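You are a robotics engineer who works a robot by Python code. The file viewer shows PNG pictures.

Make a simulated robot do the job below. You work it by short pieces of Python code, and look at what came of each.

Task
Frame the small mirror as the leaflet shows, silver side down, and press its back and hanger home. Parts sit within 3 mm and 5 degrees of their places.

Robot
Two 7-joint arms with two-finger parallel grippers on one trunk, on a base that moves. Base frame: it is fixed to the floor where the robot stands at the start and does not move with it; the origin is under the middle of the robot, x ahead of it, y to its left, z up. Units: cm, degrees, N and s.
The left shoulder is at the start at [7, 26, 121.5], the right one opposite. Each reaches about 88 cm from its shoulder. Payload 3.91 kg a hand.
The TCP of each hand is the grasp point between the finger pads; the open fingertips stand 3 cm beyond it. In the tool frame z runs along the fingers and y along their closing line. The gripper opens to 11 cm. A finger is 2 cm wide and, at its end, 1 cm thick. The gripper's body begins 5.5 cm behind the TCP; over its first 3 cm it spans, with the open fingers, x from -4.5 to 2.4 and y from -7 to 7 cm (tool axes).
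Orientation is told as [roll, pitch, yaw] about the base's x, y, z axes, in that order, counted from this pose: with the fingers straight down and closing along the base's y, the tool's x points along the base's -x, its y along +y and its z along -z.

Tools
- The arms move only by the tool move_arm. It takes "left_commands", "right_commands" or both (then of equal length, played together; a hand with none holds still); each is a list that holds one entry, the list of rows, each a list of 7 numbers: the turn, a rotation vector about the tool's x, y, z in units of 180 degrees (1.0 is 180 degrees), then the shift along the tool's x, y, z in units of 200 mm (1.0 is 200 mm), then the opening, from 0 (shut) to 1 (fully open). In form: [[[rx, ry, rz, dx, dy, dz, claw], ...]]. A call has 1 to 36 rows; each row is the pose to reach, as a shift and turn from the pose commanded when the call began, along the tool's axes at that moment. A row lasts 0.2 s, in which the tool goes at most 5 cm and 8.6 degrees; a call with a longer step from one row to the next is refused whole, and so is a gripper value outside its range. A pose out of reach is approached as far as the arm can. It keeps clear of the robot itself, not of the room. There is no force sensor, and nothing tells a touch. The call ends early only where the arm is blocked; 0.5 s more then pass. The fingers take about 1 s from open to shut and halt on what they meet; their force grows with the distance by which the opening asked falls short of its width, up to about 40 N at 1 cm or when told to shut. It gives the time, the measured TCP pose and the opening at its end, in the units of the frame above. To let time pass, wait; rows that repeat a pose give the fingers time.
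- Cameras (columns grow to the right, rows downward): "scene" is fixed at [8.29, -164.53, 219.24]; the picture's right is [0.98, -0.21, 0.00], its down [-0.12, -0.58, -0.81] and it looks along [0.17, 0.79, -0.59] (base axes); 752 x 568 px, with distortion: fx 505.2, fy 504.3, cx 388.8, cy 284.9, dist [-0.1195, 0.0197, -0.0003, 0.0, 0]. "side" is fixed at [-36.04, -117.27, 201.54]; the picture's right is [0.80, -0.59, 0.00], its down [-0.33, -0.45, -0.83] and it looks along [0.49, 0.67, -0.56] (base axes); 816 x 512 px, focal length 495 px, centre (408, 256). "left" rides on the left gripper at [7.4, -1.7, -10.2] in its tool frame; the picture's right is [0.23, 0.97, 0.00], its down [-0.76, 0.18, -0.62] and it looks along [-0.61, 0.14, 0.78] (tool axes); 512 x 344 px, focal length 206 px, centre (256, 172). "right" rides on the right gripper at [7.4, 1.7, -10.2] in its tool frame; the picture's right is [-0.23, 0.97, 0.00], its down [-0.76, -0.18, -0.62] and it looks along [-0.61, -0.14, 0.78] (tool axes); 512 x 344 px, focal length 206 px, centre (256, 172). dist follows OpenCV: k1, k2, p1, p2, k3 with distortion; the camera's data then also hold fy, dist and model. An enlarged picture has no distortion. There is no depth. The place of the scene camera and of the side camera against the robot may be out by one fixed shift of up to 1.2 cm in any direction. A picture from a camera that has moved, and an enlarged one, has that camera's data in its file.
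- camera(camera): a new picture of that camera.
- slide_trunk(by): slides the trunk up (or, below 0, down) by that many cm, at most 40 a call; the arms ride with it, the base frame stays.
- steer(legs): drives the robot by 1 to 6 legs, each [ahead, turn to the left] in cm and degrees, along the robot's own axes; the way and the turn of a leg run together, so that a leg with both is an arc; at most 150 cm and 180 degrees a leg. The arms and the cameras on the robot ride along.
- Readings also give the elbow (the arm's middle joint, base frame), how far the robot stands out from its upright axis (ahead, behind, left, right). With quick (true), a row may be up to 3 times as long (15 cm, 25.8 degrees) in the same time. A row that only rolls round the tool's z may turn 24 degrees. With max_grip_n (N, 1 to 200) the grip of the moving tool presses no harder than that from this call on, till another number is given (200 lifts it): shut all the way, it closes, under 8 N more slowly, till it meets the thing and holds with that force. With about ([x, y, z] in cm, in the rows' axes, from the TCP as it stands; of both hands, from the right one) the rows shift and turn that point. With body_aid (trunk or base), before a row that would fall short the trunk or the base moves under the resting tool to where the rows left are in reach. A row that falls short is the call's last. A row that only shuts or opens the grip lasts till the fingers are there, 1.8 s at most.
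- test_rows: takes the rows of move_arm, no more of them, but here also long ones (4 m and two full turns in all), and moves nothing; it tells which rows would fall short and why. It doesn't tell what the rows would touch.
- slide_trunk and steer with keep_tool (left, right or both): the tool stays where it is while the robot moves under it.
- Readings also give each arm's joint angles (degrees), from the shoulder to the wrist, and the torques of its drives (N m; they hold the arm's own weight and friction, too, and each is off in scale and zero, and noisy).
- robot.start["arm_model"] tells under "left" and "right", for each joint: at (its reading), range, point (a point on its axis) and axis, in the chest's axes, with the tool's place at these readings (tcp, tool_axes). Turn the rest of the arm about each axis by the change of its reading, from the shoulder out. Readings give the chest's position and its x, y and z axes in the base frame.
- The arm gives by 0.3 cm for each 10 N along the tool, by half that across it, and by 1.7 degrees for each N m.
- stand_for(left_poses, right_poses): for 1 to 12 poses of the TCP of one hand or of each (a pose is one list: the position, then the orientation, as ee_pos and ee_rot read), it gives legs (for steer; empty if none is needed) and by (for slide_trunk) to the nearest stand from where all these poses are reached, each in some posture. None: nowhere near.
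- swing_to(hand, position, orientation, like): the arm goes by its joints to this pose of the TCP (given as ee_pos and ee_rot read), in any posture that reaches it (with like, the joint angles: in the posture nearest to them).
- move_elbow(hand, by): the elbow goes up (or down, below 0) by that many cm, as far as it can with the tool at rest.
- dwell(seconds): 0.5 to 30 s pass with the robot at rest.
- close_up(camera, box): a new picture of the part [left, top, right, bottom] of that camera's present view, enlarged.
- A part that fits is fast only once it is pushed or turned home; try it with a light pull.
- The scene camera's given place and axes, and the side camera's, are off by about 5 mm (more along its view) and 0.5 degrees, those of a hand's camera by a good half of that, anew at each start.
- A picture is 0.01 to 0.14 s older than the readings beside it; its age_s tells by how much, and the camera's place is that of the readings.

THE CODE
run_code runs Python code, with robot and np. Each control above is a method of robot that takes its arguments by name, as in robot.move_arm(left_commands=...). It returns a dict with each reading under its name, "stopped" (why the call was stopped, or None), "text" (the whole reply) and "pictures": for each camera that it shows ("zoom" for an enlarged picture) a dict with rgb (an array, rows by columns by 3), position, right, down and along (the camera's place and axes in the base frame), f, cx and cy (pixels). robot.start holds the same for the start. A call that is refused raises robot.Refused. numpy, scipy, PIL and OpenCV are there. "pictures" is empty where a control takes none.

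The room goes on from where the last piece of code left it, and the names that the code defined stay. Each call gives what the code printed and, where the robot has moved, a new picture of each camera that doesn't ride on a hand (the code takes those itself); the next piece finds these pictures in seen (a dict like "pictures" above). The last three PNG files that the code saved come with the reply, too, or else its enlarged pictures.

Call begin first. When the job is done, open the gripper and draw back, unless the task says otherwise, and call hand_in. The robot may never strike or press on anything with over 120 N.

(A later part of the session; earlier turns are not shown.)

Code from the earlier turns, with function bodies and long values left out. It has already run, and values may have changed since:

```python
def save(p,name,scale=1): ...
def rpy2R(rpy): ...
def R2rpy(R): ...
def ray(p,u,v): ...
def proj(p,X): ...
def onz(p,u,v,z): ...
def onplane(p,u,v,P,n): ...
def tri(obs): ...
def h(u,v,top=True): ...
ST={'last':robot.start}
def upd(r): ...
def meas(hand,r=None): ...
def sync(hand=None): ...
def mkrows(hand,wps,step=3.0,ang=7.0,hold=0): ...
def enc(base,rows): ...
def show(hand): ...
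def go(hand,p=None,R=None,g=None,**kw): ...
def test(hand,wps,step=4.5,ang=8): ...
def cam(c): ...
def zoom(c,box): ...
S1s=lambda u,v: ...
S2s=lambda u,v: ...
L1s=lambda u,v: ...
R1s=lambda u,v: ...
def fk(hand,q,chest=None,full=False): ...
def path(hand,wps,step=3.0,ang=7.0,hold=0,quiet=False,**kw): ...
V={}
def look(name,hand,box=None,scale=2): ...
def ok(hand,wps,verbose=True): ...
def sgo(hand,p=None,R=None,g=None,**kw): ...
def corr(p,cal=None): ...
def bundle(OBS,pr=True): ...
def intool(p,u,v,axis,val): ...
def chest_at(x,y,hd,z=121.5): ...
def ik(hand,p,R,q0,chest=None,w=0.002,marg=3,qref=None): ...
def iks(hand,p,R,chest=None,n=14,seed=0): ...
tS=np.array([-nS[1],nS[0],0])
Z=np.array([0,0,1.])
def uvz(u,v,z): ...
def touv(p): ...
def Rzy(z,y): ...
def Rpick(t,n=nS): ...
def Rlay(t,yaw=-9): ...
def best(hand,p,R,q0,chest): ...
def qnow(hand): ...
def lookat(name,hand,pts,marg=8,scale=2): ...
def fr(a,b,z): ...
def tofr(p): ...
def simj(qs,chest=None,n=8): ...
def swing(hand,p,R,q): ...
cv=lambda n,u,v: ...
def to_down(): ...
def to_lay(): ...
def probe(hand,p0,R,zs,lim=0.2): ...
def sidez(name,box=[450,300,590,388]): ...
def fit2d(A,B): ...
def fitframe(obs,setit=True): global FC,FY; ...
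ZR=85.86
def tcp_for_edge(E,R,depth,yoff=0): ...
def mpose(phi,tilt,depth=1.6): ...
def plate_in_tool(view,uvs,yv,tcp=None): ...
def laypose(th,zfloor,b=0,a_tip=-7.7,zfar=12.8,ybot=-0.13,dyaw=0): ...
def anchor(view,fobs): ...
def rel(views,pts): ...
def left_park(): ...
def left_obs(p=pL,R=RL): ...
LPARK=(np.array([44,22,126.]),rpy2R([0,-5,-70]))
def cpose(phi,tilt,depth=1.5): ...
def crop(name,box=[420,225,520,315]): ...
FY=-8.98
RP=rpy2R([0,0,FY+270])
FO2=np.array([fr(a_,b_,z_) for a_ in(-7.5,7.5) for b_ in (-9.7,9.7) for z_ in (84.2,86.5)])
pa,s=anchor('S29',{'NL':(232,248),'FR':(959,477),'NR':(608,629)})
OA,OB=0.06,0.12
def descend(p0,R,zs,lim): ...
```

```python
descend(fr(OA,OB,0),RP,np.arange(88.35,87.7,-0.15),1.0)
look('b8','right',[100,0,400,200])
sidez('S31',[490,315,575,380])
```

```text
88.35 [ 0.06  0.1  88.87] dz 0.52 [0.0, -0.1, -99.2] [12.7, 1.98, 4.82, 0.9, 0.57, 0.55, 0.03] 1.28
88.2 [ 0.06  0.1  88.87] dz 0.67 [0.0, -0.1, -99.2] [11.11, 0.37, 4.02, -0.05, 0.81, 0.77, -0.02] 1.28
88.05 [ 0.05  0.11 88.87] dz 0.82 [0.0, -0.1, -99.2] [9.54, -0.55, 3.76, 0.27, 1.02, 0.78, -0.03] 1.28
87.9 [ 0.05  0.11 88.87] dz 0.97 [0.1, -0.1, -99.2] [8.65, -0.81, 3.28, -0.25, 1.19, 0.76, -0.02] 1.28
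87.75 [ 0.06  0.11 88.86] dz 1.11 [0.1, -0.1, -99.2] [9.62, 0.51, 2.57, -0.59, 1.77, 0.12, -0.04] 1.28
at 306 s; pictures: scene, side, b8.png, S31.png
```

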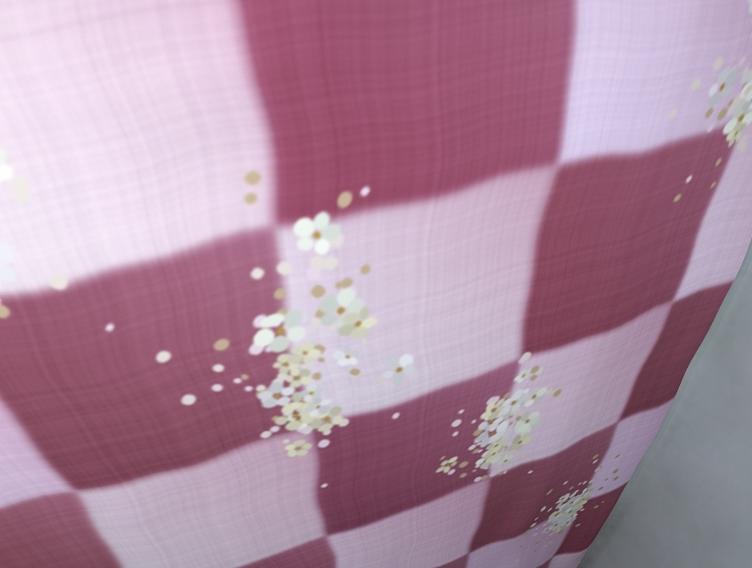

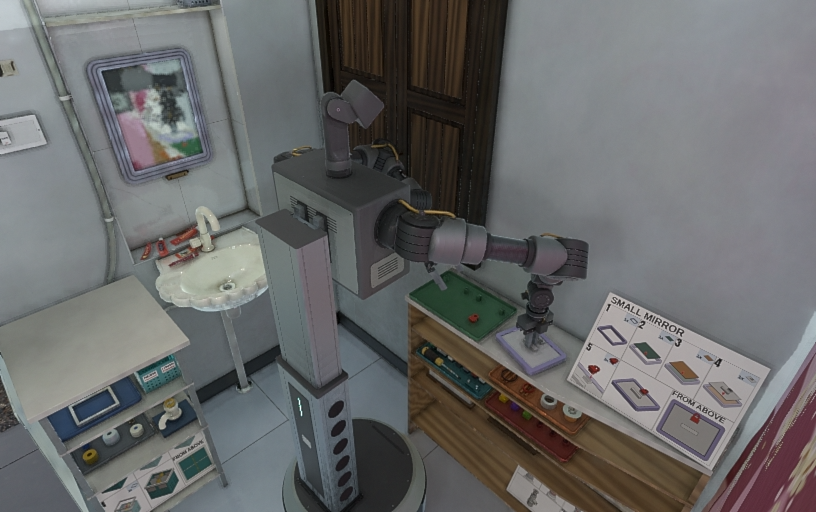

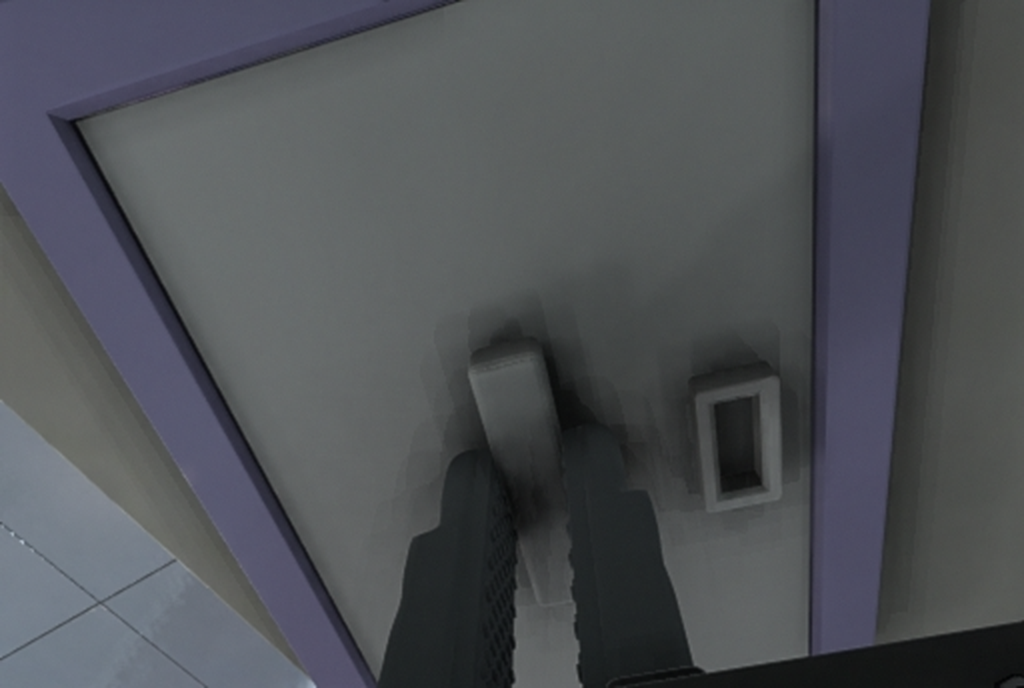

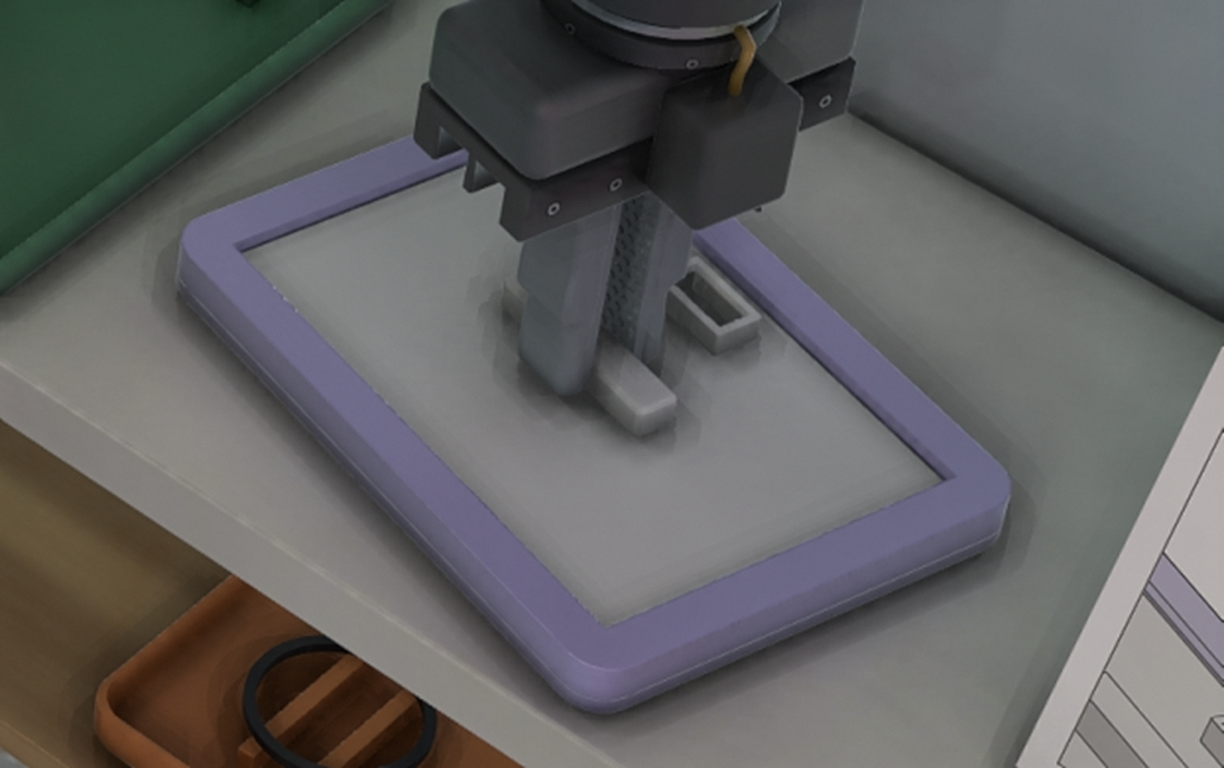

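```python
go('right',fr(OA,OB,88.85),RP,step=0.2)
go('right',fr(OA,OB,89.45),RP,step=0.15,hold=2)
print(ST['last']['right_joint torques'])
look('b9','right',[100,0,400,200])
sidez('S32',[490,315,575,380])
lookat('L8','left',FO2,marg=3)
```

```text
right pos [ 66.1  -46.23  88.96] rpy [  0.   -0.1 -99.2] err [-0.06 -0.07  0.11] aerr [-0.1   0.02 -0.22] w 1.28 q [77.6, 46.5, -123.1, 89.5, -47.8, -8.3, -119.3] elb [55.59, -59.68, 131.4] t 307.4
right pos [ 66.21 -46.19  89.47] rpy [ -0.1  -0.1 -99.2] err [ 0.05 -0.03  0.02] aerr [-0.08  0.11 -0.22] w 1.28 q [78.1, 46.9, -123.0, 90.0, -48.4, -7.9, -119.3] elb [55.69, -59.78, 131.69] t 308.9
[18.41, 3.12, 7.67, 0.25, 0.07, -0.04, 0.02]
at 309 s; pictures: scene, side, b9.png, S32.png, L8.png
```

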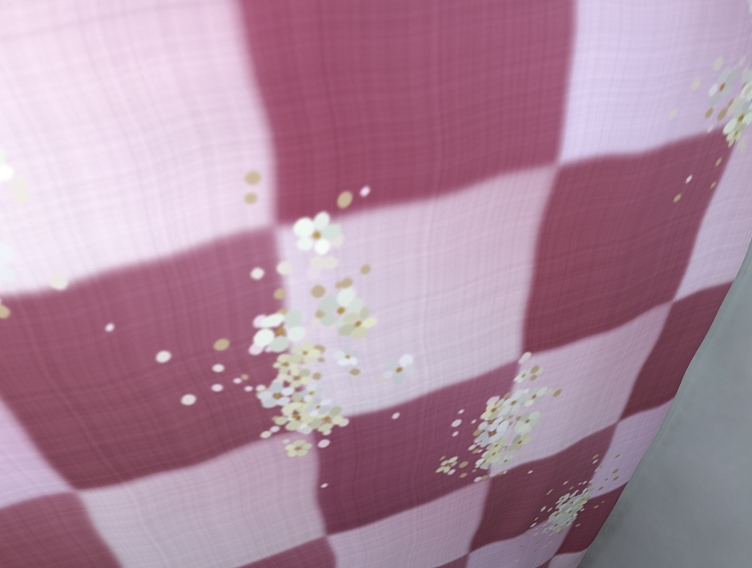

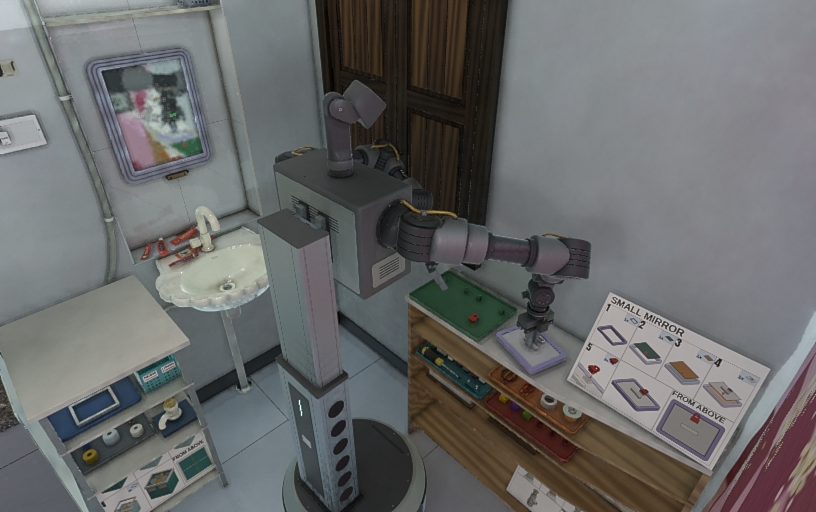

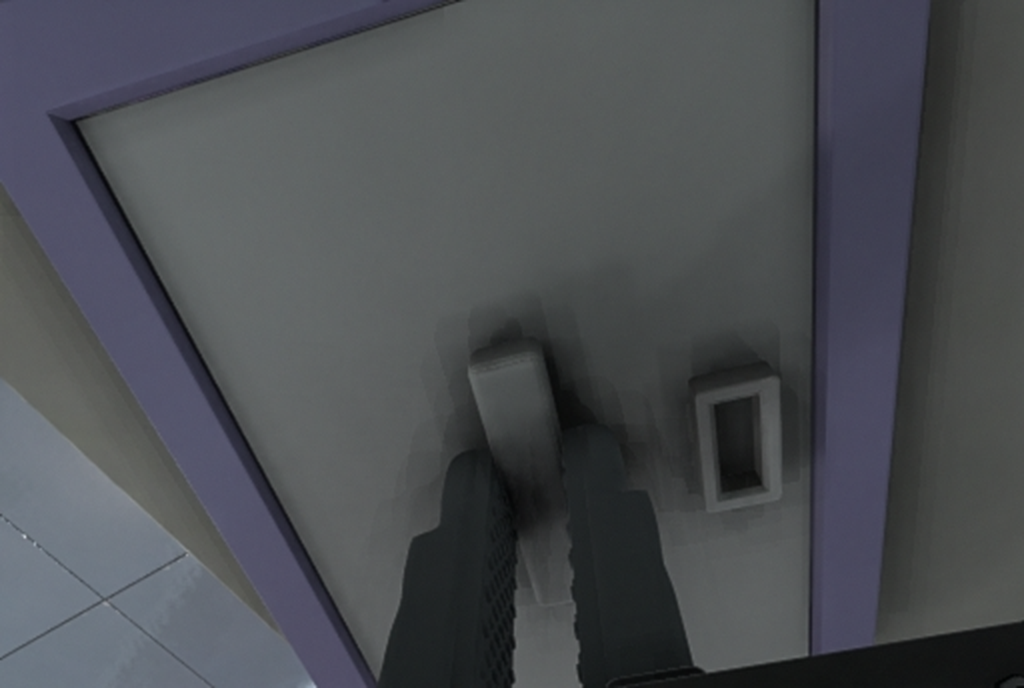

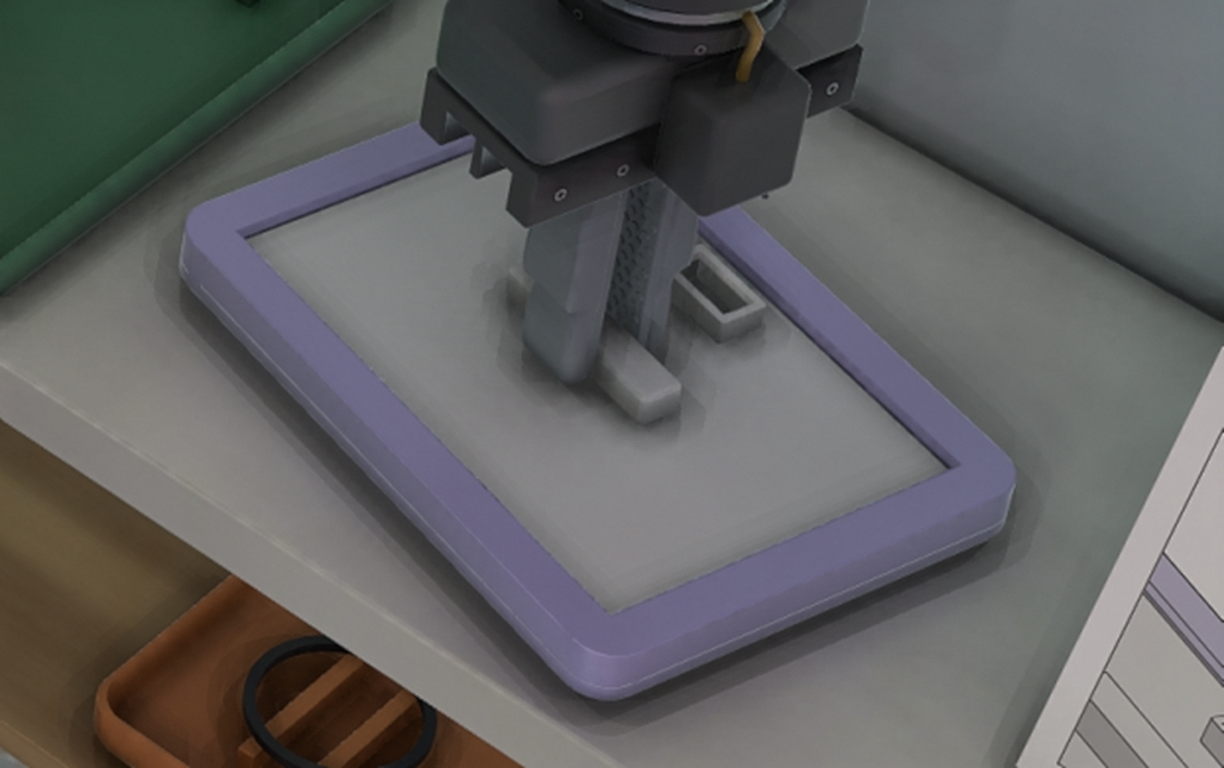

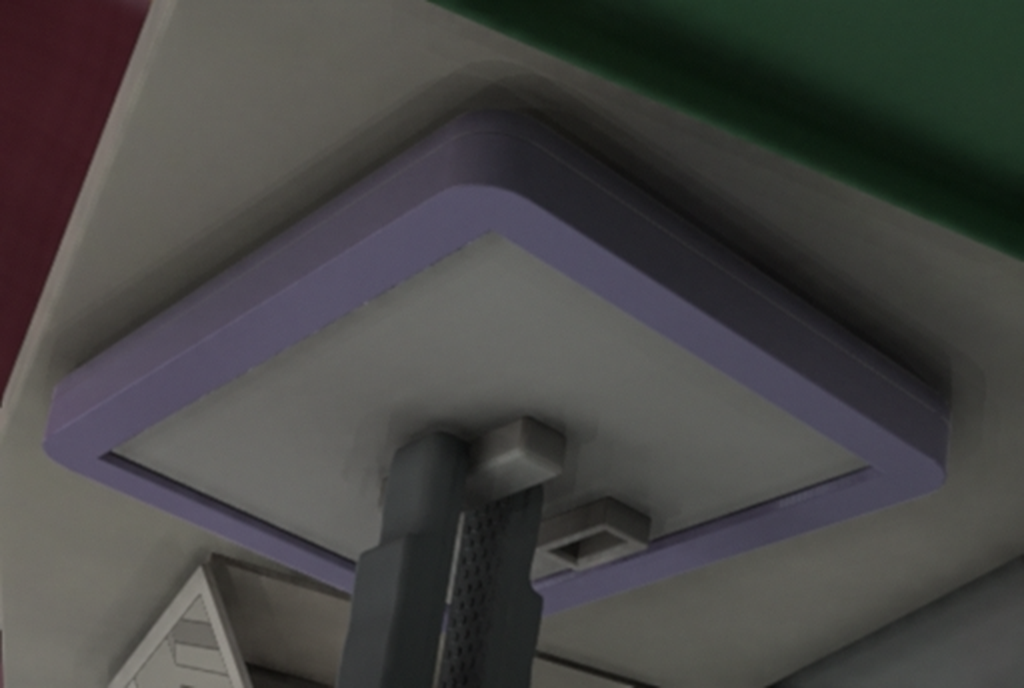

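```python
go('right',fr(OA,OB,88.75),RP,step=0.12,hold=1)
go('right',g=2.8/11,hold=4)
go('right',fr(OA,OB,93),RP,step=1)
path('left',[([52,0,122],rpy2R([0,-10,-70]),None),(*LPARK,None)])
sgo('right',fr(0,0,94),rpy2R([0,0,FY+180]),g=1)
sk=[fr(a_,b_,z_) for a_ in (2.5,6.5) for b_ in (-2.5,2.5) for z_ in (85.5,86.6)]
sgo('right',fr(2,0,93),rpy2R([0,0,FY+180]))
lookat('k1','right',sk,marg=5)
sgo('right',fr(3,1,93),rpy2R([0,0,FY+90]))
lookat('k2','right',sk,marg=5)
hk=[uvz(u_,v_,z_) for u_ in (54.8,59.5) for v_ in (-34.5,-30.5) for z_ in (84.5,86.6)]
sgo('right',uvz(58,-40,96),rpy2R([0,0,97]))
sgo('right',uvz(57,-32,93),rpy2R([0,0,97]))
lookat('h1','right',hk,marg=5)
```

```text
right pos [ 66.13 -46.09  88.87] rpy [  0.   -0.2 -99.1] err [-0.03  0.07  0.12] aerr [-0.2   0.03 -0.12] w 1.28 q [77.4, 46.5, -123.0, 89.4, -47.8, -8.2, -119.5] elb [55.51, -59.62, 131.6] t 310.4
right pos [ 66.02 -46.22  88.76] rpy [  0.   -0.2 -99.1] err [-0.14 -0.06  0.01] aerr [-0.2   0.03 -0.12] w 2.79 q [77.3, 46.5, -123.0, 89.4, -47.7, -8.3, -119.6] elb [55.51, -59.62, 131.6] t 312.0
right pos [ 66.15 -46.27  92.99] rpy [  0.   -0.1 -99.1] err [-0.01 -0.11 -0.01] aerr [-0.1   0.02 -0.12] w 2.79 q [82.4, 49.3, -121.9, 95.3, -52.8, -8.2, -117.1] elb [55.26, -61.01, 133.95] t 313.4
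left pos [ 44.33  21.77 125.94] rpy [ -0.2  -5.1 -69.8] err [ 0.33 -0.23 -0.06] aerr [-0.16  0.15  0.18] w 11.01 q [134.7, 54.4, -115.2, 143.2, -71.7, 24.1, 99.2] elb [30.5, 44.48, 155.08] t 317.5
right pos [ 66.1  -46.26  93.83] rpy [ -0.1   0.  170.9] err [ 0.02  0.01 -0.17] aerr [ 0.1  -0.02 -0.12] w 10.95 q [77.7, 52.4, -110.1, 96.4, -60.9, -10.6, -29.3] elb [53.9, -62.66, 131.82] t 320.5
right pos [ 68.15 -46.69  92.93] rpy [ -0.1   0.  171.1] err [ 0.09 -0.11 -0.07] aerr [ 0.1  -0.02  0.08] w 10.95 q [77.0, 50.2, -110.1, 90.3, -59.9, -8.3, -32.8] elb [54.28, -61.62, 131.82] t 321.3
right pos [ 69.15 -45.79  93.01] rpy [-0.1 -0.3 80.8] err [-0.05 -0.04  0.01] aerr [ 0.28 -0.15 -0.22] w 10.95 q [68.0, 49.4, -94.3, 85.7, -67.5, -12.5, 52.6] elb [53.75, -60.79, 128.97] t 324.3
right pos [ 62.65 -32.35  95.89] rpy [-0.1  0.1 96.8] err [ 0.04 -0.04 -0.11] aerr [-0.09 -0.11 -0.2 ] w 10.95 q [76.5, 37.2, -104.8, 106.1, -70.5, -16.8, 69.5] elb [58.88, -53.96, 130.63] t 326.1
right pos [ 60.67 -24.44  93.07] rpy [-0.2  0.  96.8] err [0.07 0.06 0.07] aerr [ 0.02 -0.2  -0.2 ] w 10.95 q [72.3, 25.2, -104.3, 101.1, -71.3, -20.0, 76.8] elb [60.22, -46.48, 127.28] t 327.3
at 327 s; pictures: scene, side, k1.png, k2.png, h1.png
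```

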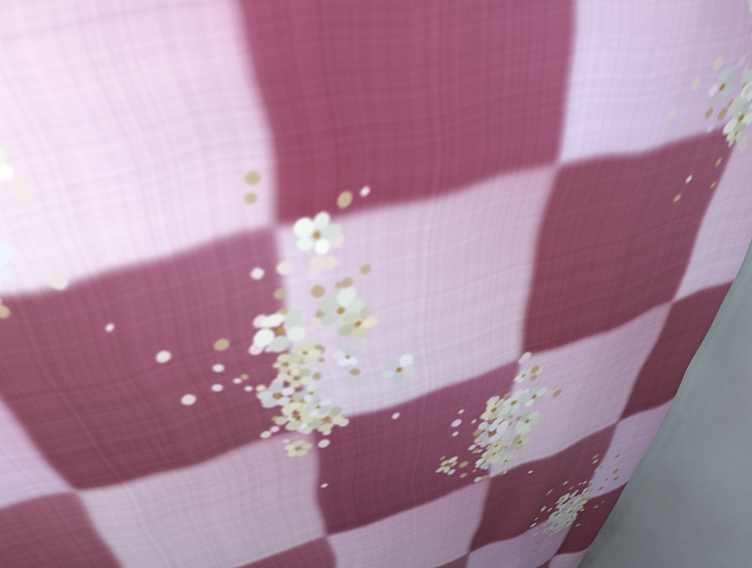

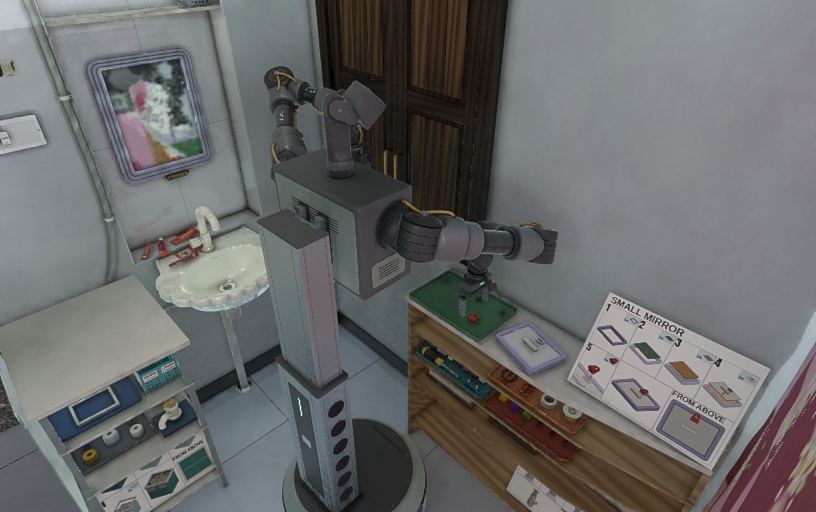

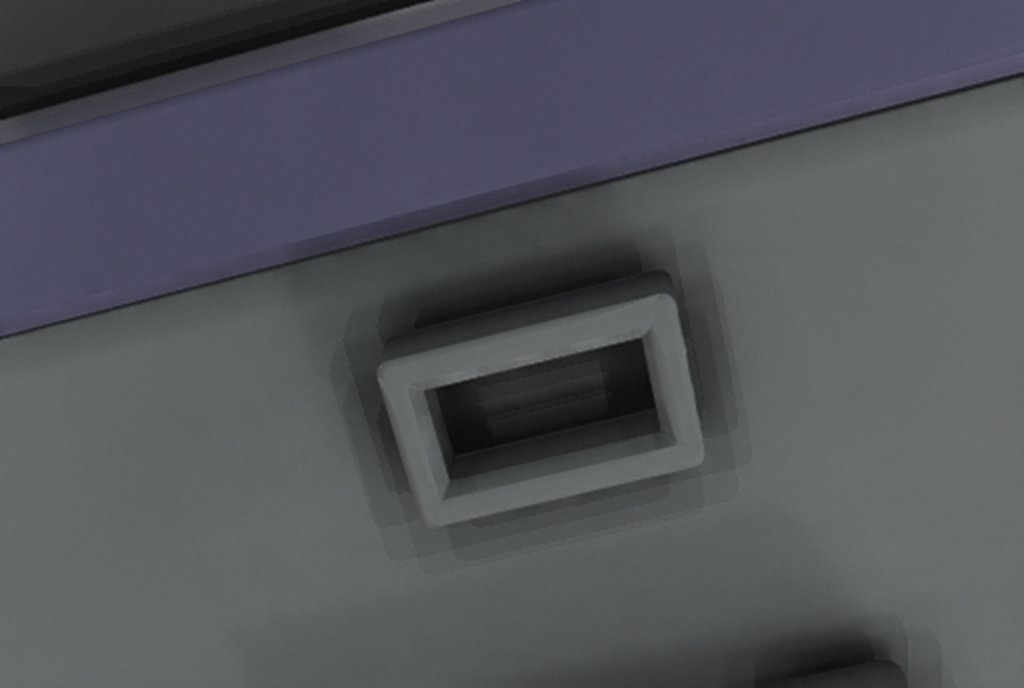

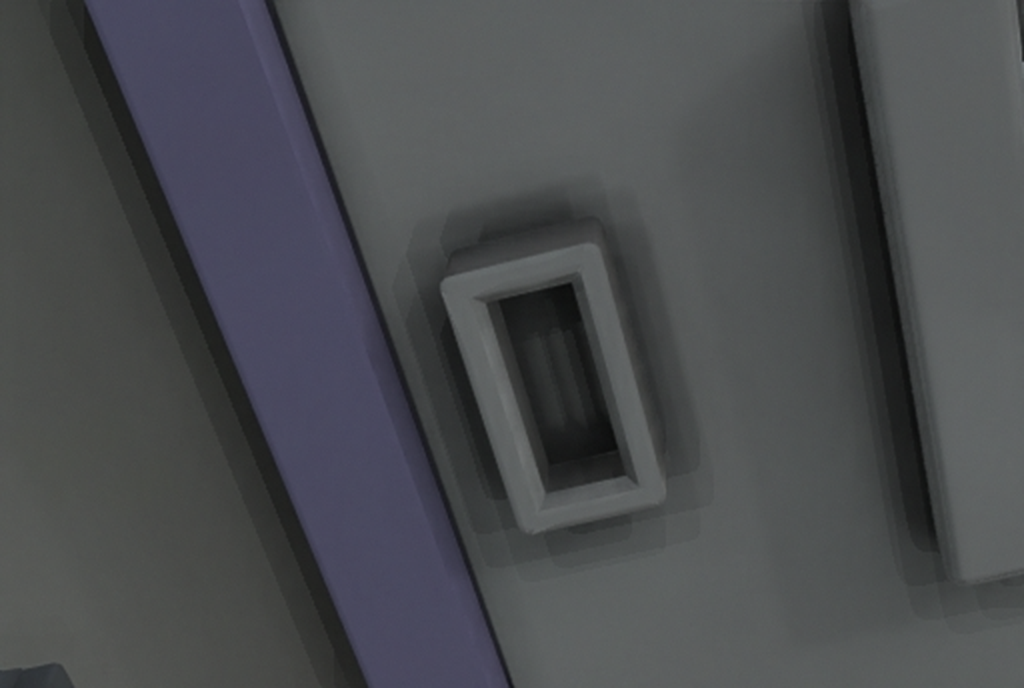

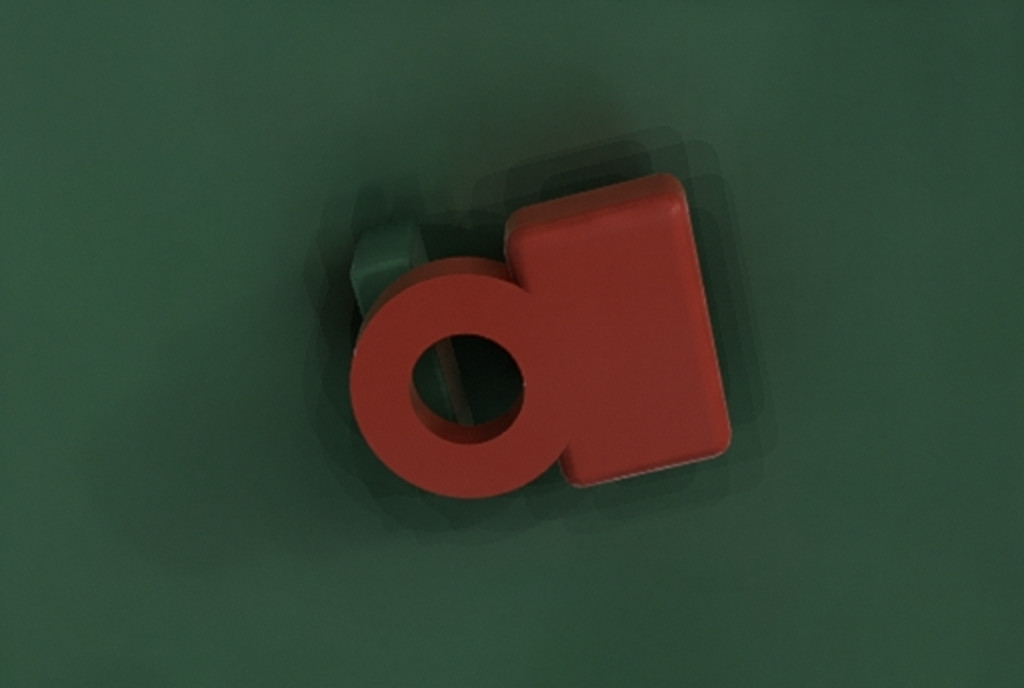

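```python
sgo('right',uvz(57.5,-36,93),rpy2R([0,-50,97]))
lookat('h2','right',hk,marg=5)
sgo('right',uvz(56,-33,95),rpy2R([0,0,130]))
sgo('right',uvz(56.3,-32.4,92),rpy2R([0,0,187.3]))
lookat('h3','right',hk,marg=5)
```

```text
right pos [ 61.59 -28.51  92.99] rpy [ -0.1 -50.   96.7] err [-0.02 -0.11 -0.01] aerr [ 0.01 -0.06 -0.38] w 10.95 q [53.8, 52.2, -92.6, 94.3, -29.1, 17.1, 36.4] elb [49.75, -62.76, 123.72] t 329.4
right pos [ 59.63 -25.68  94.89] rpy [  0.2   0.  130. ] err [-0.11 -0.06 -0.11] aerr [-0.13  0.15  0.  ] w 10.95 q [77.4, 26.6, -109.5, 107.0, -68.9, -17.9, 48.0] elb [60.93, -47.7, 130.23] t 331.7
right pos [ 59.99 -25.08  92.04] rpy [   0.    -0.2 -172.8] err [ 0.03 -0.1   0.04] aerr [-0.03  0.2  -0.1 ] w 10.95 q [78.2, 23.4, -116.8, 102.6, -61.2, -17.0, -10.8] elb [61.37, -45.73, 129.95] t 334.0
at 334 s; pictures: scene, side, h2.png, h3.png
```

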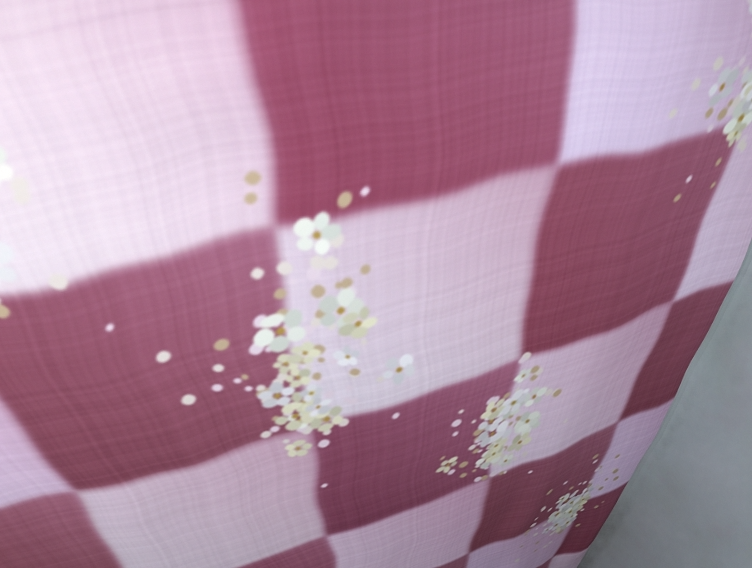

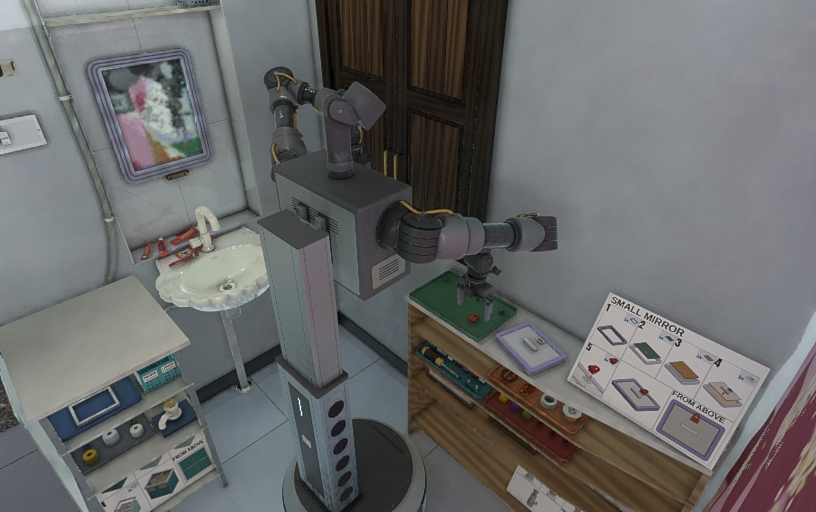

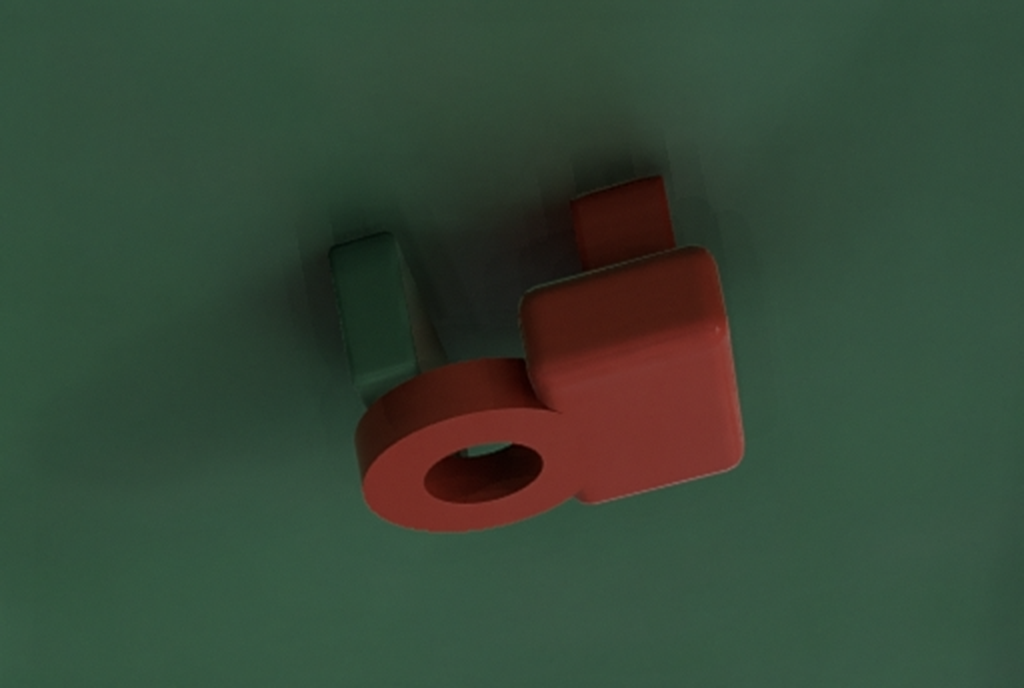

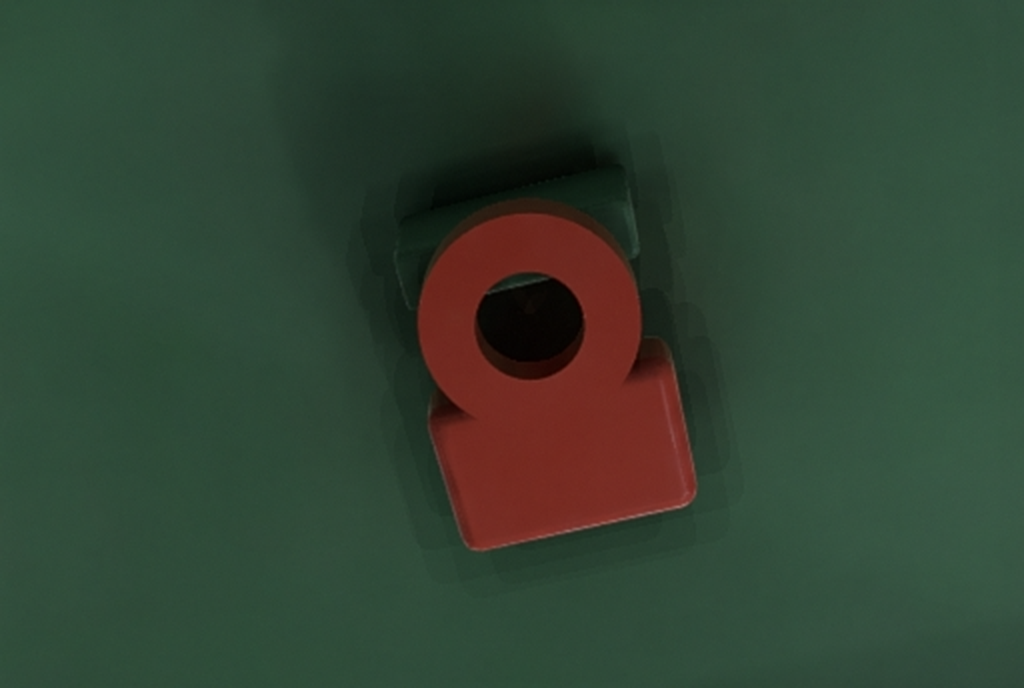

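```python
X,e=tri([cv('h1',468,389),cv('h2',483,473),cv('h3',530,326)]); print('hole',touv(X),e); zh=X[2]
for v,uvs in [('h1',[(468,389),(686,205),(733,440),(590,487),(720,457),(509,255),(560,460)]),('h3',[(530,326),(467,540),(430,430),(490,550),(685,506),(697,488),(672,365)])]:
    print(v,[touv(onz(*cv(v,*uv),zh-0.08))[:2] for uv in uvs])
for nm,uvs,vv in [('peg',[(571,199),(662,175),(583,270),(675,248)],-33.4),('body',[(518,294),(712,243),(535,385),(728,330)],-33.68)]:
    print(nm,[touv(onplane(*cv('h2',*uv),uvz(0,vv,0),tS)) for uv in uvs])
print('peg on floor',[touv(onz(*cv('h2',*uv),84.5)) for uv in [(571,199),(662,175)]])
SK={}
for n,(u1,u2) in {'oFL':((375,366),(524,536)),'oFR':((674,290),(438,282)),'oNR':((706,463),(600,239)),'oNL':((428,528),(668,499)),
 'iFL':((437,387),(546,493)),'iFR':((641,338),(497,300)),'iNR':((661,431),(571,282)),'iNL':((450,481),(626,476))}.items():
    X,e=tri([cv('k1',*u1),cv('k2',*u2)]); SK[n]=tofr(X); print(n,SK[n],e, tofr(onz(*cv('k1',*u1),86.45))[:2],tofr(onz(*cv('k2',*u2),86.45))[:2])
```

```text
hole [ 57.74 -32.62  86.24] [0.06 0.05 0.02]
h1 [array([ 57.7 , -32.56]), array([ 55.41, -33.73]), array([ 55.39, -31.48]), array([ 56.82, -31.33]), array([ 55.54, -31.34]), array([ 57.02, -33.67]), array([ 57.03, -31.67])]
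h3 [array([ 57.72, -32.63]), array([ 55.64, -31.44]), array([ 56.92, -31.4 ]), array([ 55.47, -31.65]), array([ 55.49, -33.75]), array([ 55.66, -33.9 ]), array([ 57.01, -33.9 ])]
peg [array([ 56.57, -33.4 ,  84.55]), array([ 55.8 , -33.4 ,  84.56]), array([ 56.58, -33.4 ,  85.16]), array([ 55.8 , -33.4 ,  85.18])]
body [array([ 57.12, -33.68,  85.38]), array([ 55.5 , -33.68,  85.39]), array([ 57.12, -33.68,  86.15]), array([ 55.51, -33.68,  86.12])]
peg on floor [array([ 56.57, -33.32,  84.5 ]), array([ 55.79, -33.31,  84.5 ])]
oFL [ 5.    1.32 86.88] [0.07 0.07] [4.92 1.33] [5.06 1.58]
oFR [ 5.02 -1.38 86.91] [0.08 0.08] [ 4.94 -1.43] [ 5.09 -1.17]
oNR [ 3.46 -1.36 86.8 ] [0.07 0.07] [ 3.37 -1.41] [ 3.47 -1.2 ]
oNL [ 3.47  1.28 86.84] [0.07 0.07] [3.37 1.3 ] [3.49 1.53]
iFL [ 4.67  0.88 86.87] [0.12 0.12] [4.62 0.84] [4.7  1.17]
iFR [ 4.6  -1.   86.59] [0.09 0.09] [ 4.61 -1.06] [ 4.59 -0.87]
iNR [ 3.83 -1.03 86.77] [0.06 0.06] [ 3.76 -1.07] [ 3.85 -0.87]
iNL [ 3.83  0.97 86.78] [0.07 0.07] [3.76 0.97] [3.84 1.18]
at 334 s; pictures: none, as the robot has not moved
```

```python
print(touv(onz(*cv('h2',483,473),86.24)))
RH=rpy2R([0,0,187.3]); pH=uvz(56.17,-32.6,88.52)
sgo('right',pH+3*Z,RH,g=4.2/11,hold=3)
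go('right',pH,RH,step=0.5)
look('h4','right',[200,70,320,150])
go('right',g=0,hold=5,max_grip_n=35)
look('h5','right',[200,70,320,150])
go('right',pH+2.5*Z,step=0.4)
look('h6','right',[200,70,320,150])
```

```text
[ 57.8  -32.62  86.24]
right pos [ 59.84 -25.15  91.35] rpy [   0.1    0.3 -172.9] err [-0.02  0.05 -0.17] aerr [-0.06 -0.31 -0.2 ] w 7.44 q [77.5, 23.4, -117.1, 102.3, -60.7, -18.0, -11.1] elb [61.15, -45.66, 129.65] t 335.3
right pos [ 59.93 -25.22  88.59] rpy [   0.2   -0.1 -173. ] err [ 0.07 -0.02  0.07] aerr [-0.21  0.07 -0.3 ] w 4.17 q [74.2, 22.6, -117.9, 97.8, -58.1, -18.9, -14.7] elb [61.0, -44.97, 127.48] t 337.1
right pos [ 59.78 -25.21  88.56] rpy [   0.2   -0.1 -173. ] err [-0.08 -0.01  0.04] aerr [-0.21  0.07 -0.3 ] w 2.5 q [74.2, 22.6, -117.9, 97.9, -58.1, -18.9, -14.6] elb [60.55, -44.85, 127.88] t 339.2
right pos [ 59.96 -25.11  90.98] rpy [   0.2   -0.1 -172.9] err [ 0.1   0.09 -0.04] aerr [-0.21  0.07 -0.2 ] w 2.5 q [76.7, 23.4, -116.7, 101.6, -60.9, -18.1, -11.8] elb [61.37, -45.45, 129.07] t 340.9
at 341 s; pictures: scene, side, h4.png, h5.png, h6.png
```

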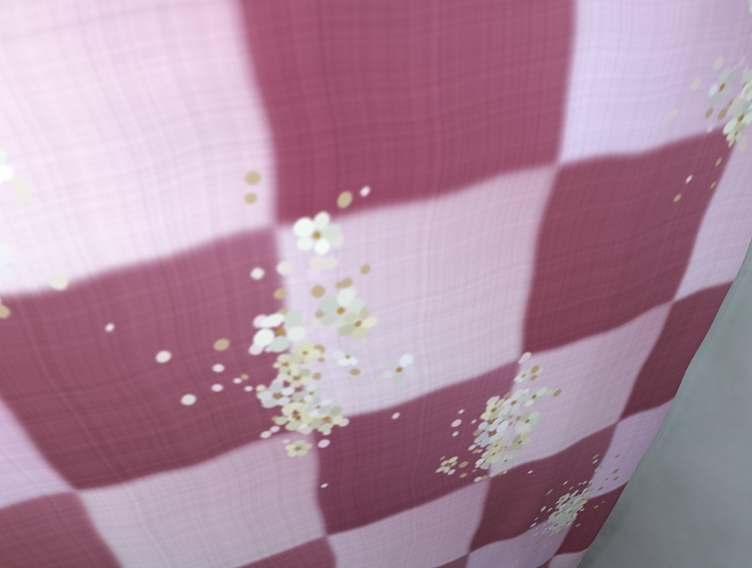

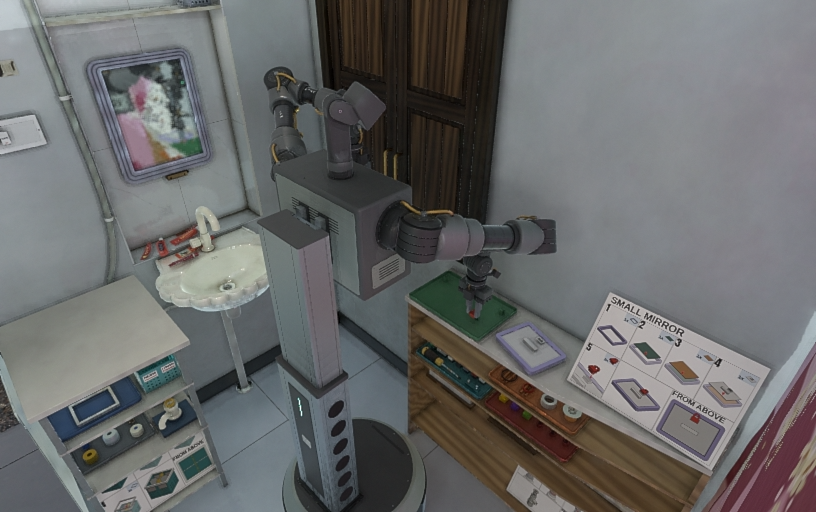

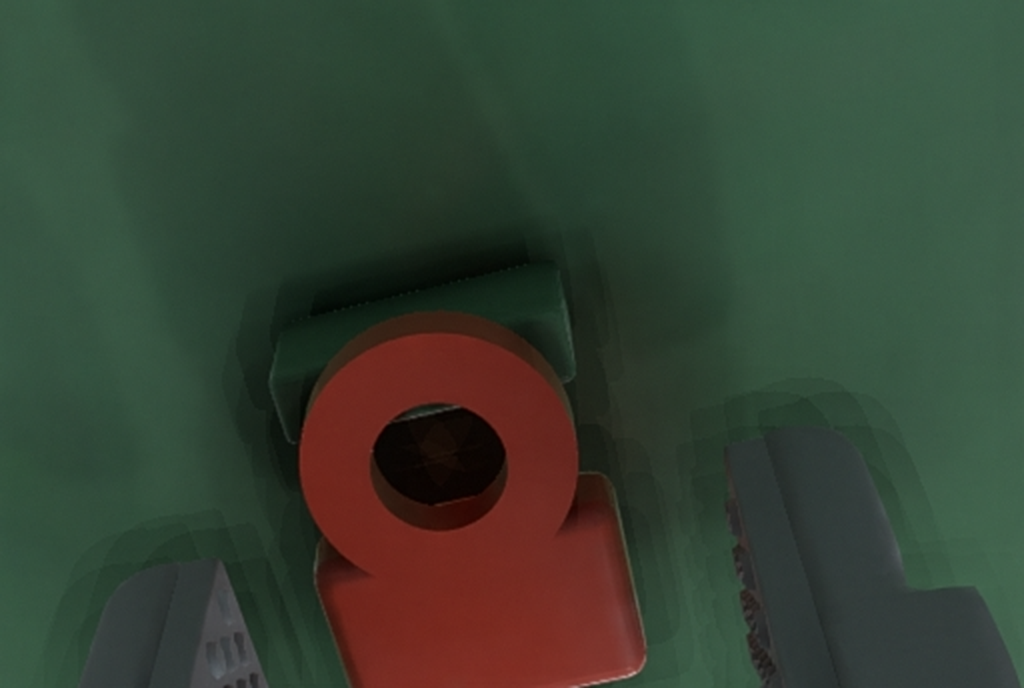

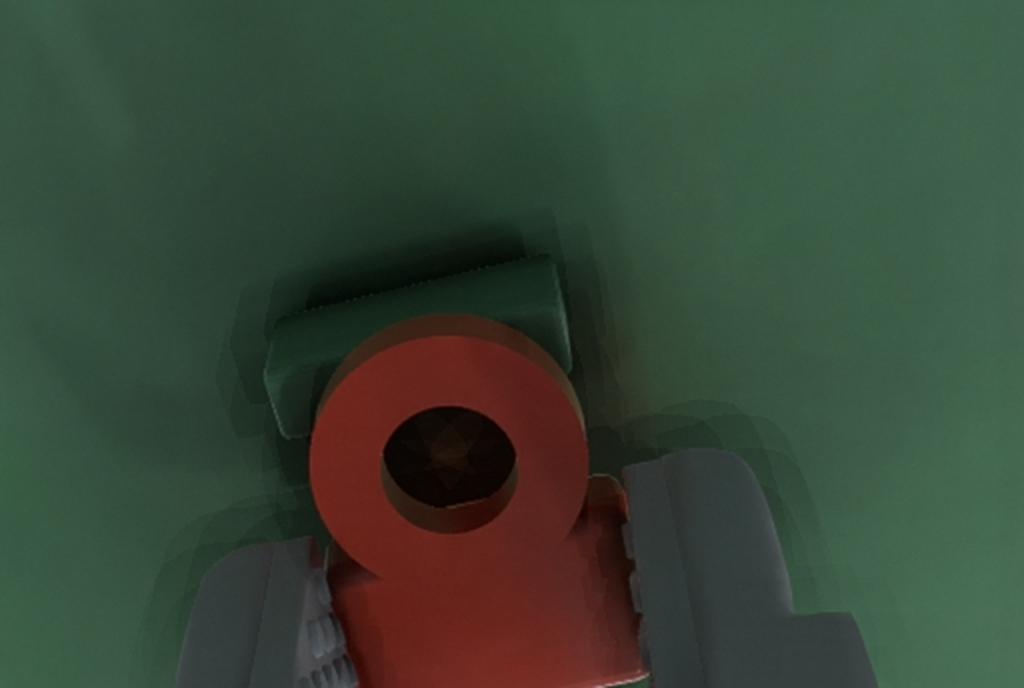

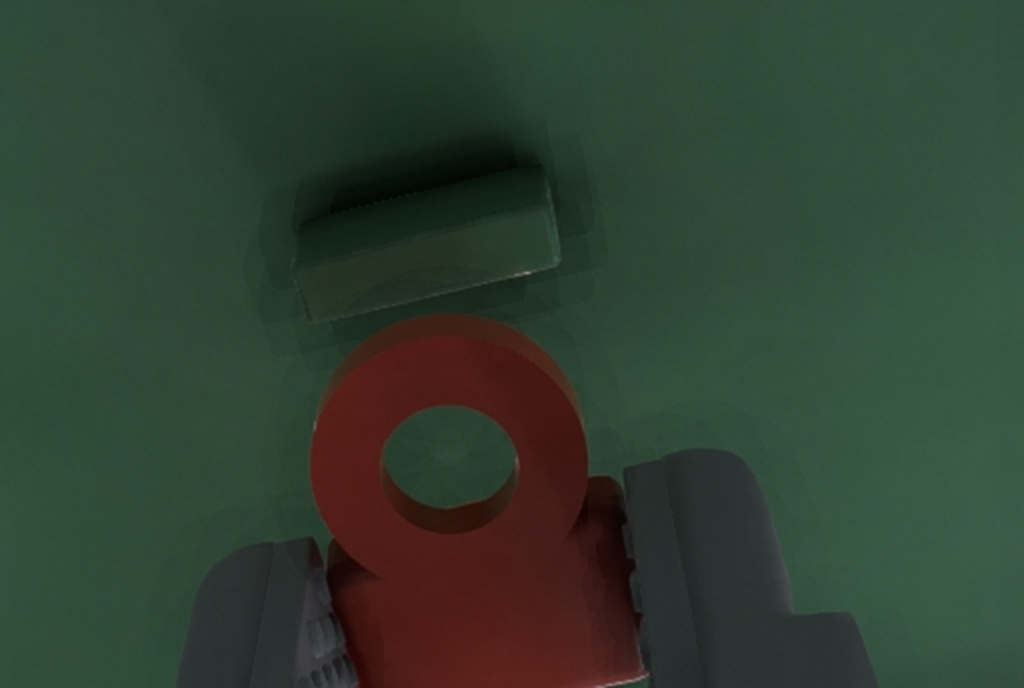

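```python
p=corr(V['h6']); hole=intool(p,449/2,469/2,2,2.28); print('hole in tool',hole, 'back edge',intool(p,560/2,688/2,2,2.35),intool(p,645/2,680/2,2,2.35))
RK=rpy2R([0,0,FY+180])
sgo('right',pH+7*Z,RH)
sgo('right',fr(1.0,0,93),RK,step=2)
sk2=[fr(a_,b_,z_) for a_ in (0,6.5) for b_ in (-2.5,2.5) for z_ in (85.5,90)]
look('k3','right',[200,30,320,150])
sgo('right',fr(4.2,0,91.0),RK,step=0.8)
look('k4','right',[200,60,320,160])
cand=([63,-26,93],rpy2R([0,-55,-80]))
print(ok('left',[([52,0,122],rpy2R([0,-10,-70]),None),([58,-16,106],rpy2R([0,-35,-75]),None),(*cand,None)]))
sidez('S33',[515,318,565,362])
```

```text
hole in tool [1.33 0.13 2.28] back edge [-0.87  0.56  2.35] [-0.96  1.28  2.35]
right pos [ 59.77 -25.26  95.46] rpy [   0.2   -0.1 -173. ] err [-0.09 -0.06 -0.06] aerr [-0.21  0.07 -0.3 ] w 2.5 q [81.9, 24.5, -115.5, 107.7, -64.5, -15.6, -6.7] elb [61.98, -45.79, 132.41] t 341.8
right pos [ 66.95 -46.36  92.88] rpy [ -0.2  -0.2 171.2] err [-0.12  0.07 -0.12] aerr [0.23 0.17 0.18] w 2.5 q [81.1, 49.4, -119.4, 93.0, -54.0, -7.3, -29.4] elb [55.11, -61.19, 133.51] t 344.7
right pos [ 70.29 -46.89  90.99] rpy [ -0.2  -0.3 171.2] err [ 0.06  0.04 -0.01] aerr [0.24 0.27 0.18] w 2.5 q [78.7, 45.5, -119.3, 82.1, -51.9, -2.8, -34.5] elb [56.33, -59.12, 132.11] t 346.1
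True
at 346 s; pictures: scene, side, k3.png, k4.png, S33.png
```

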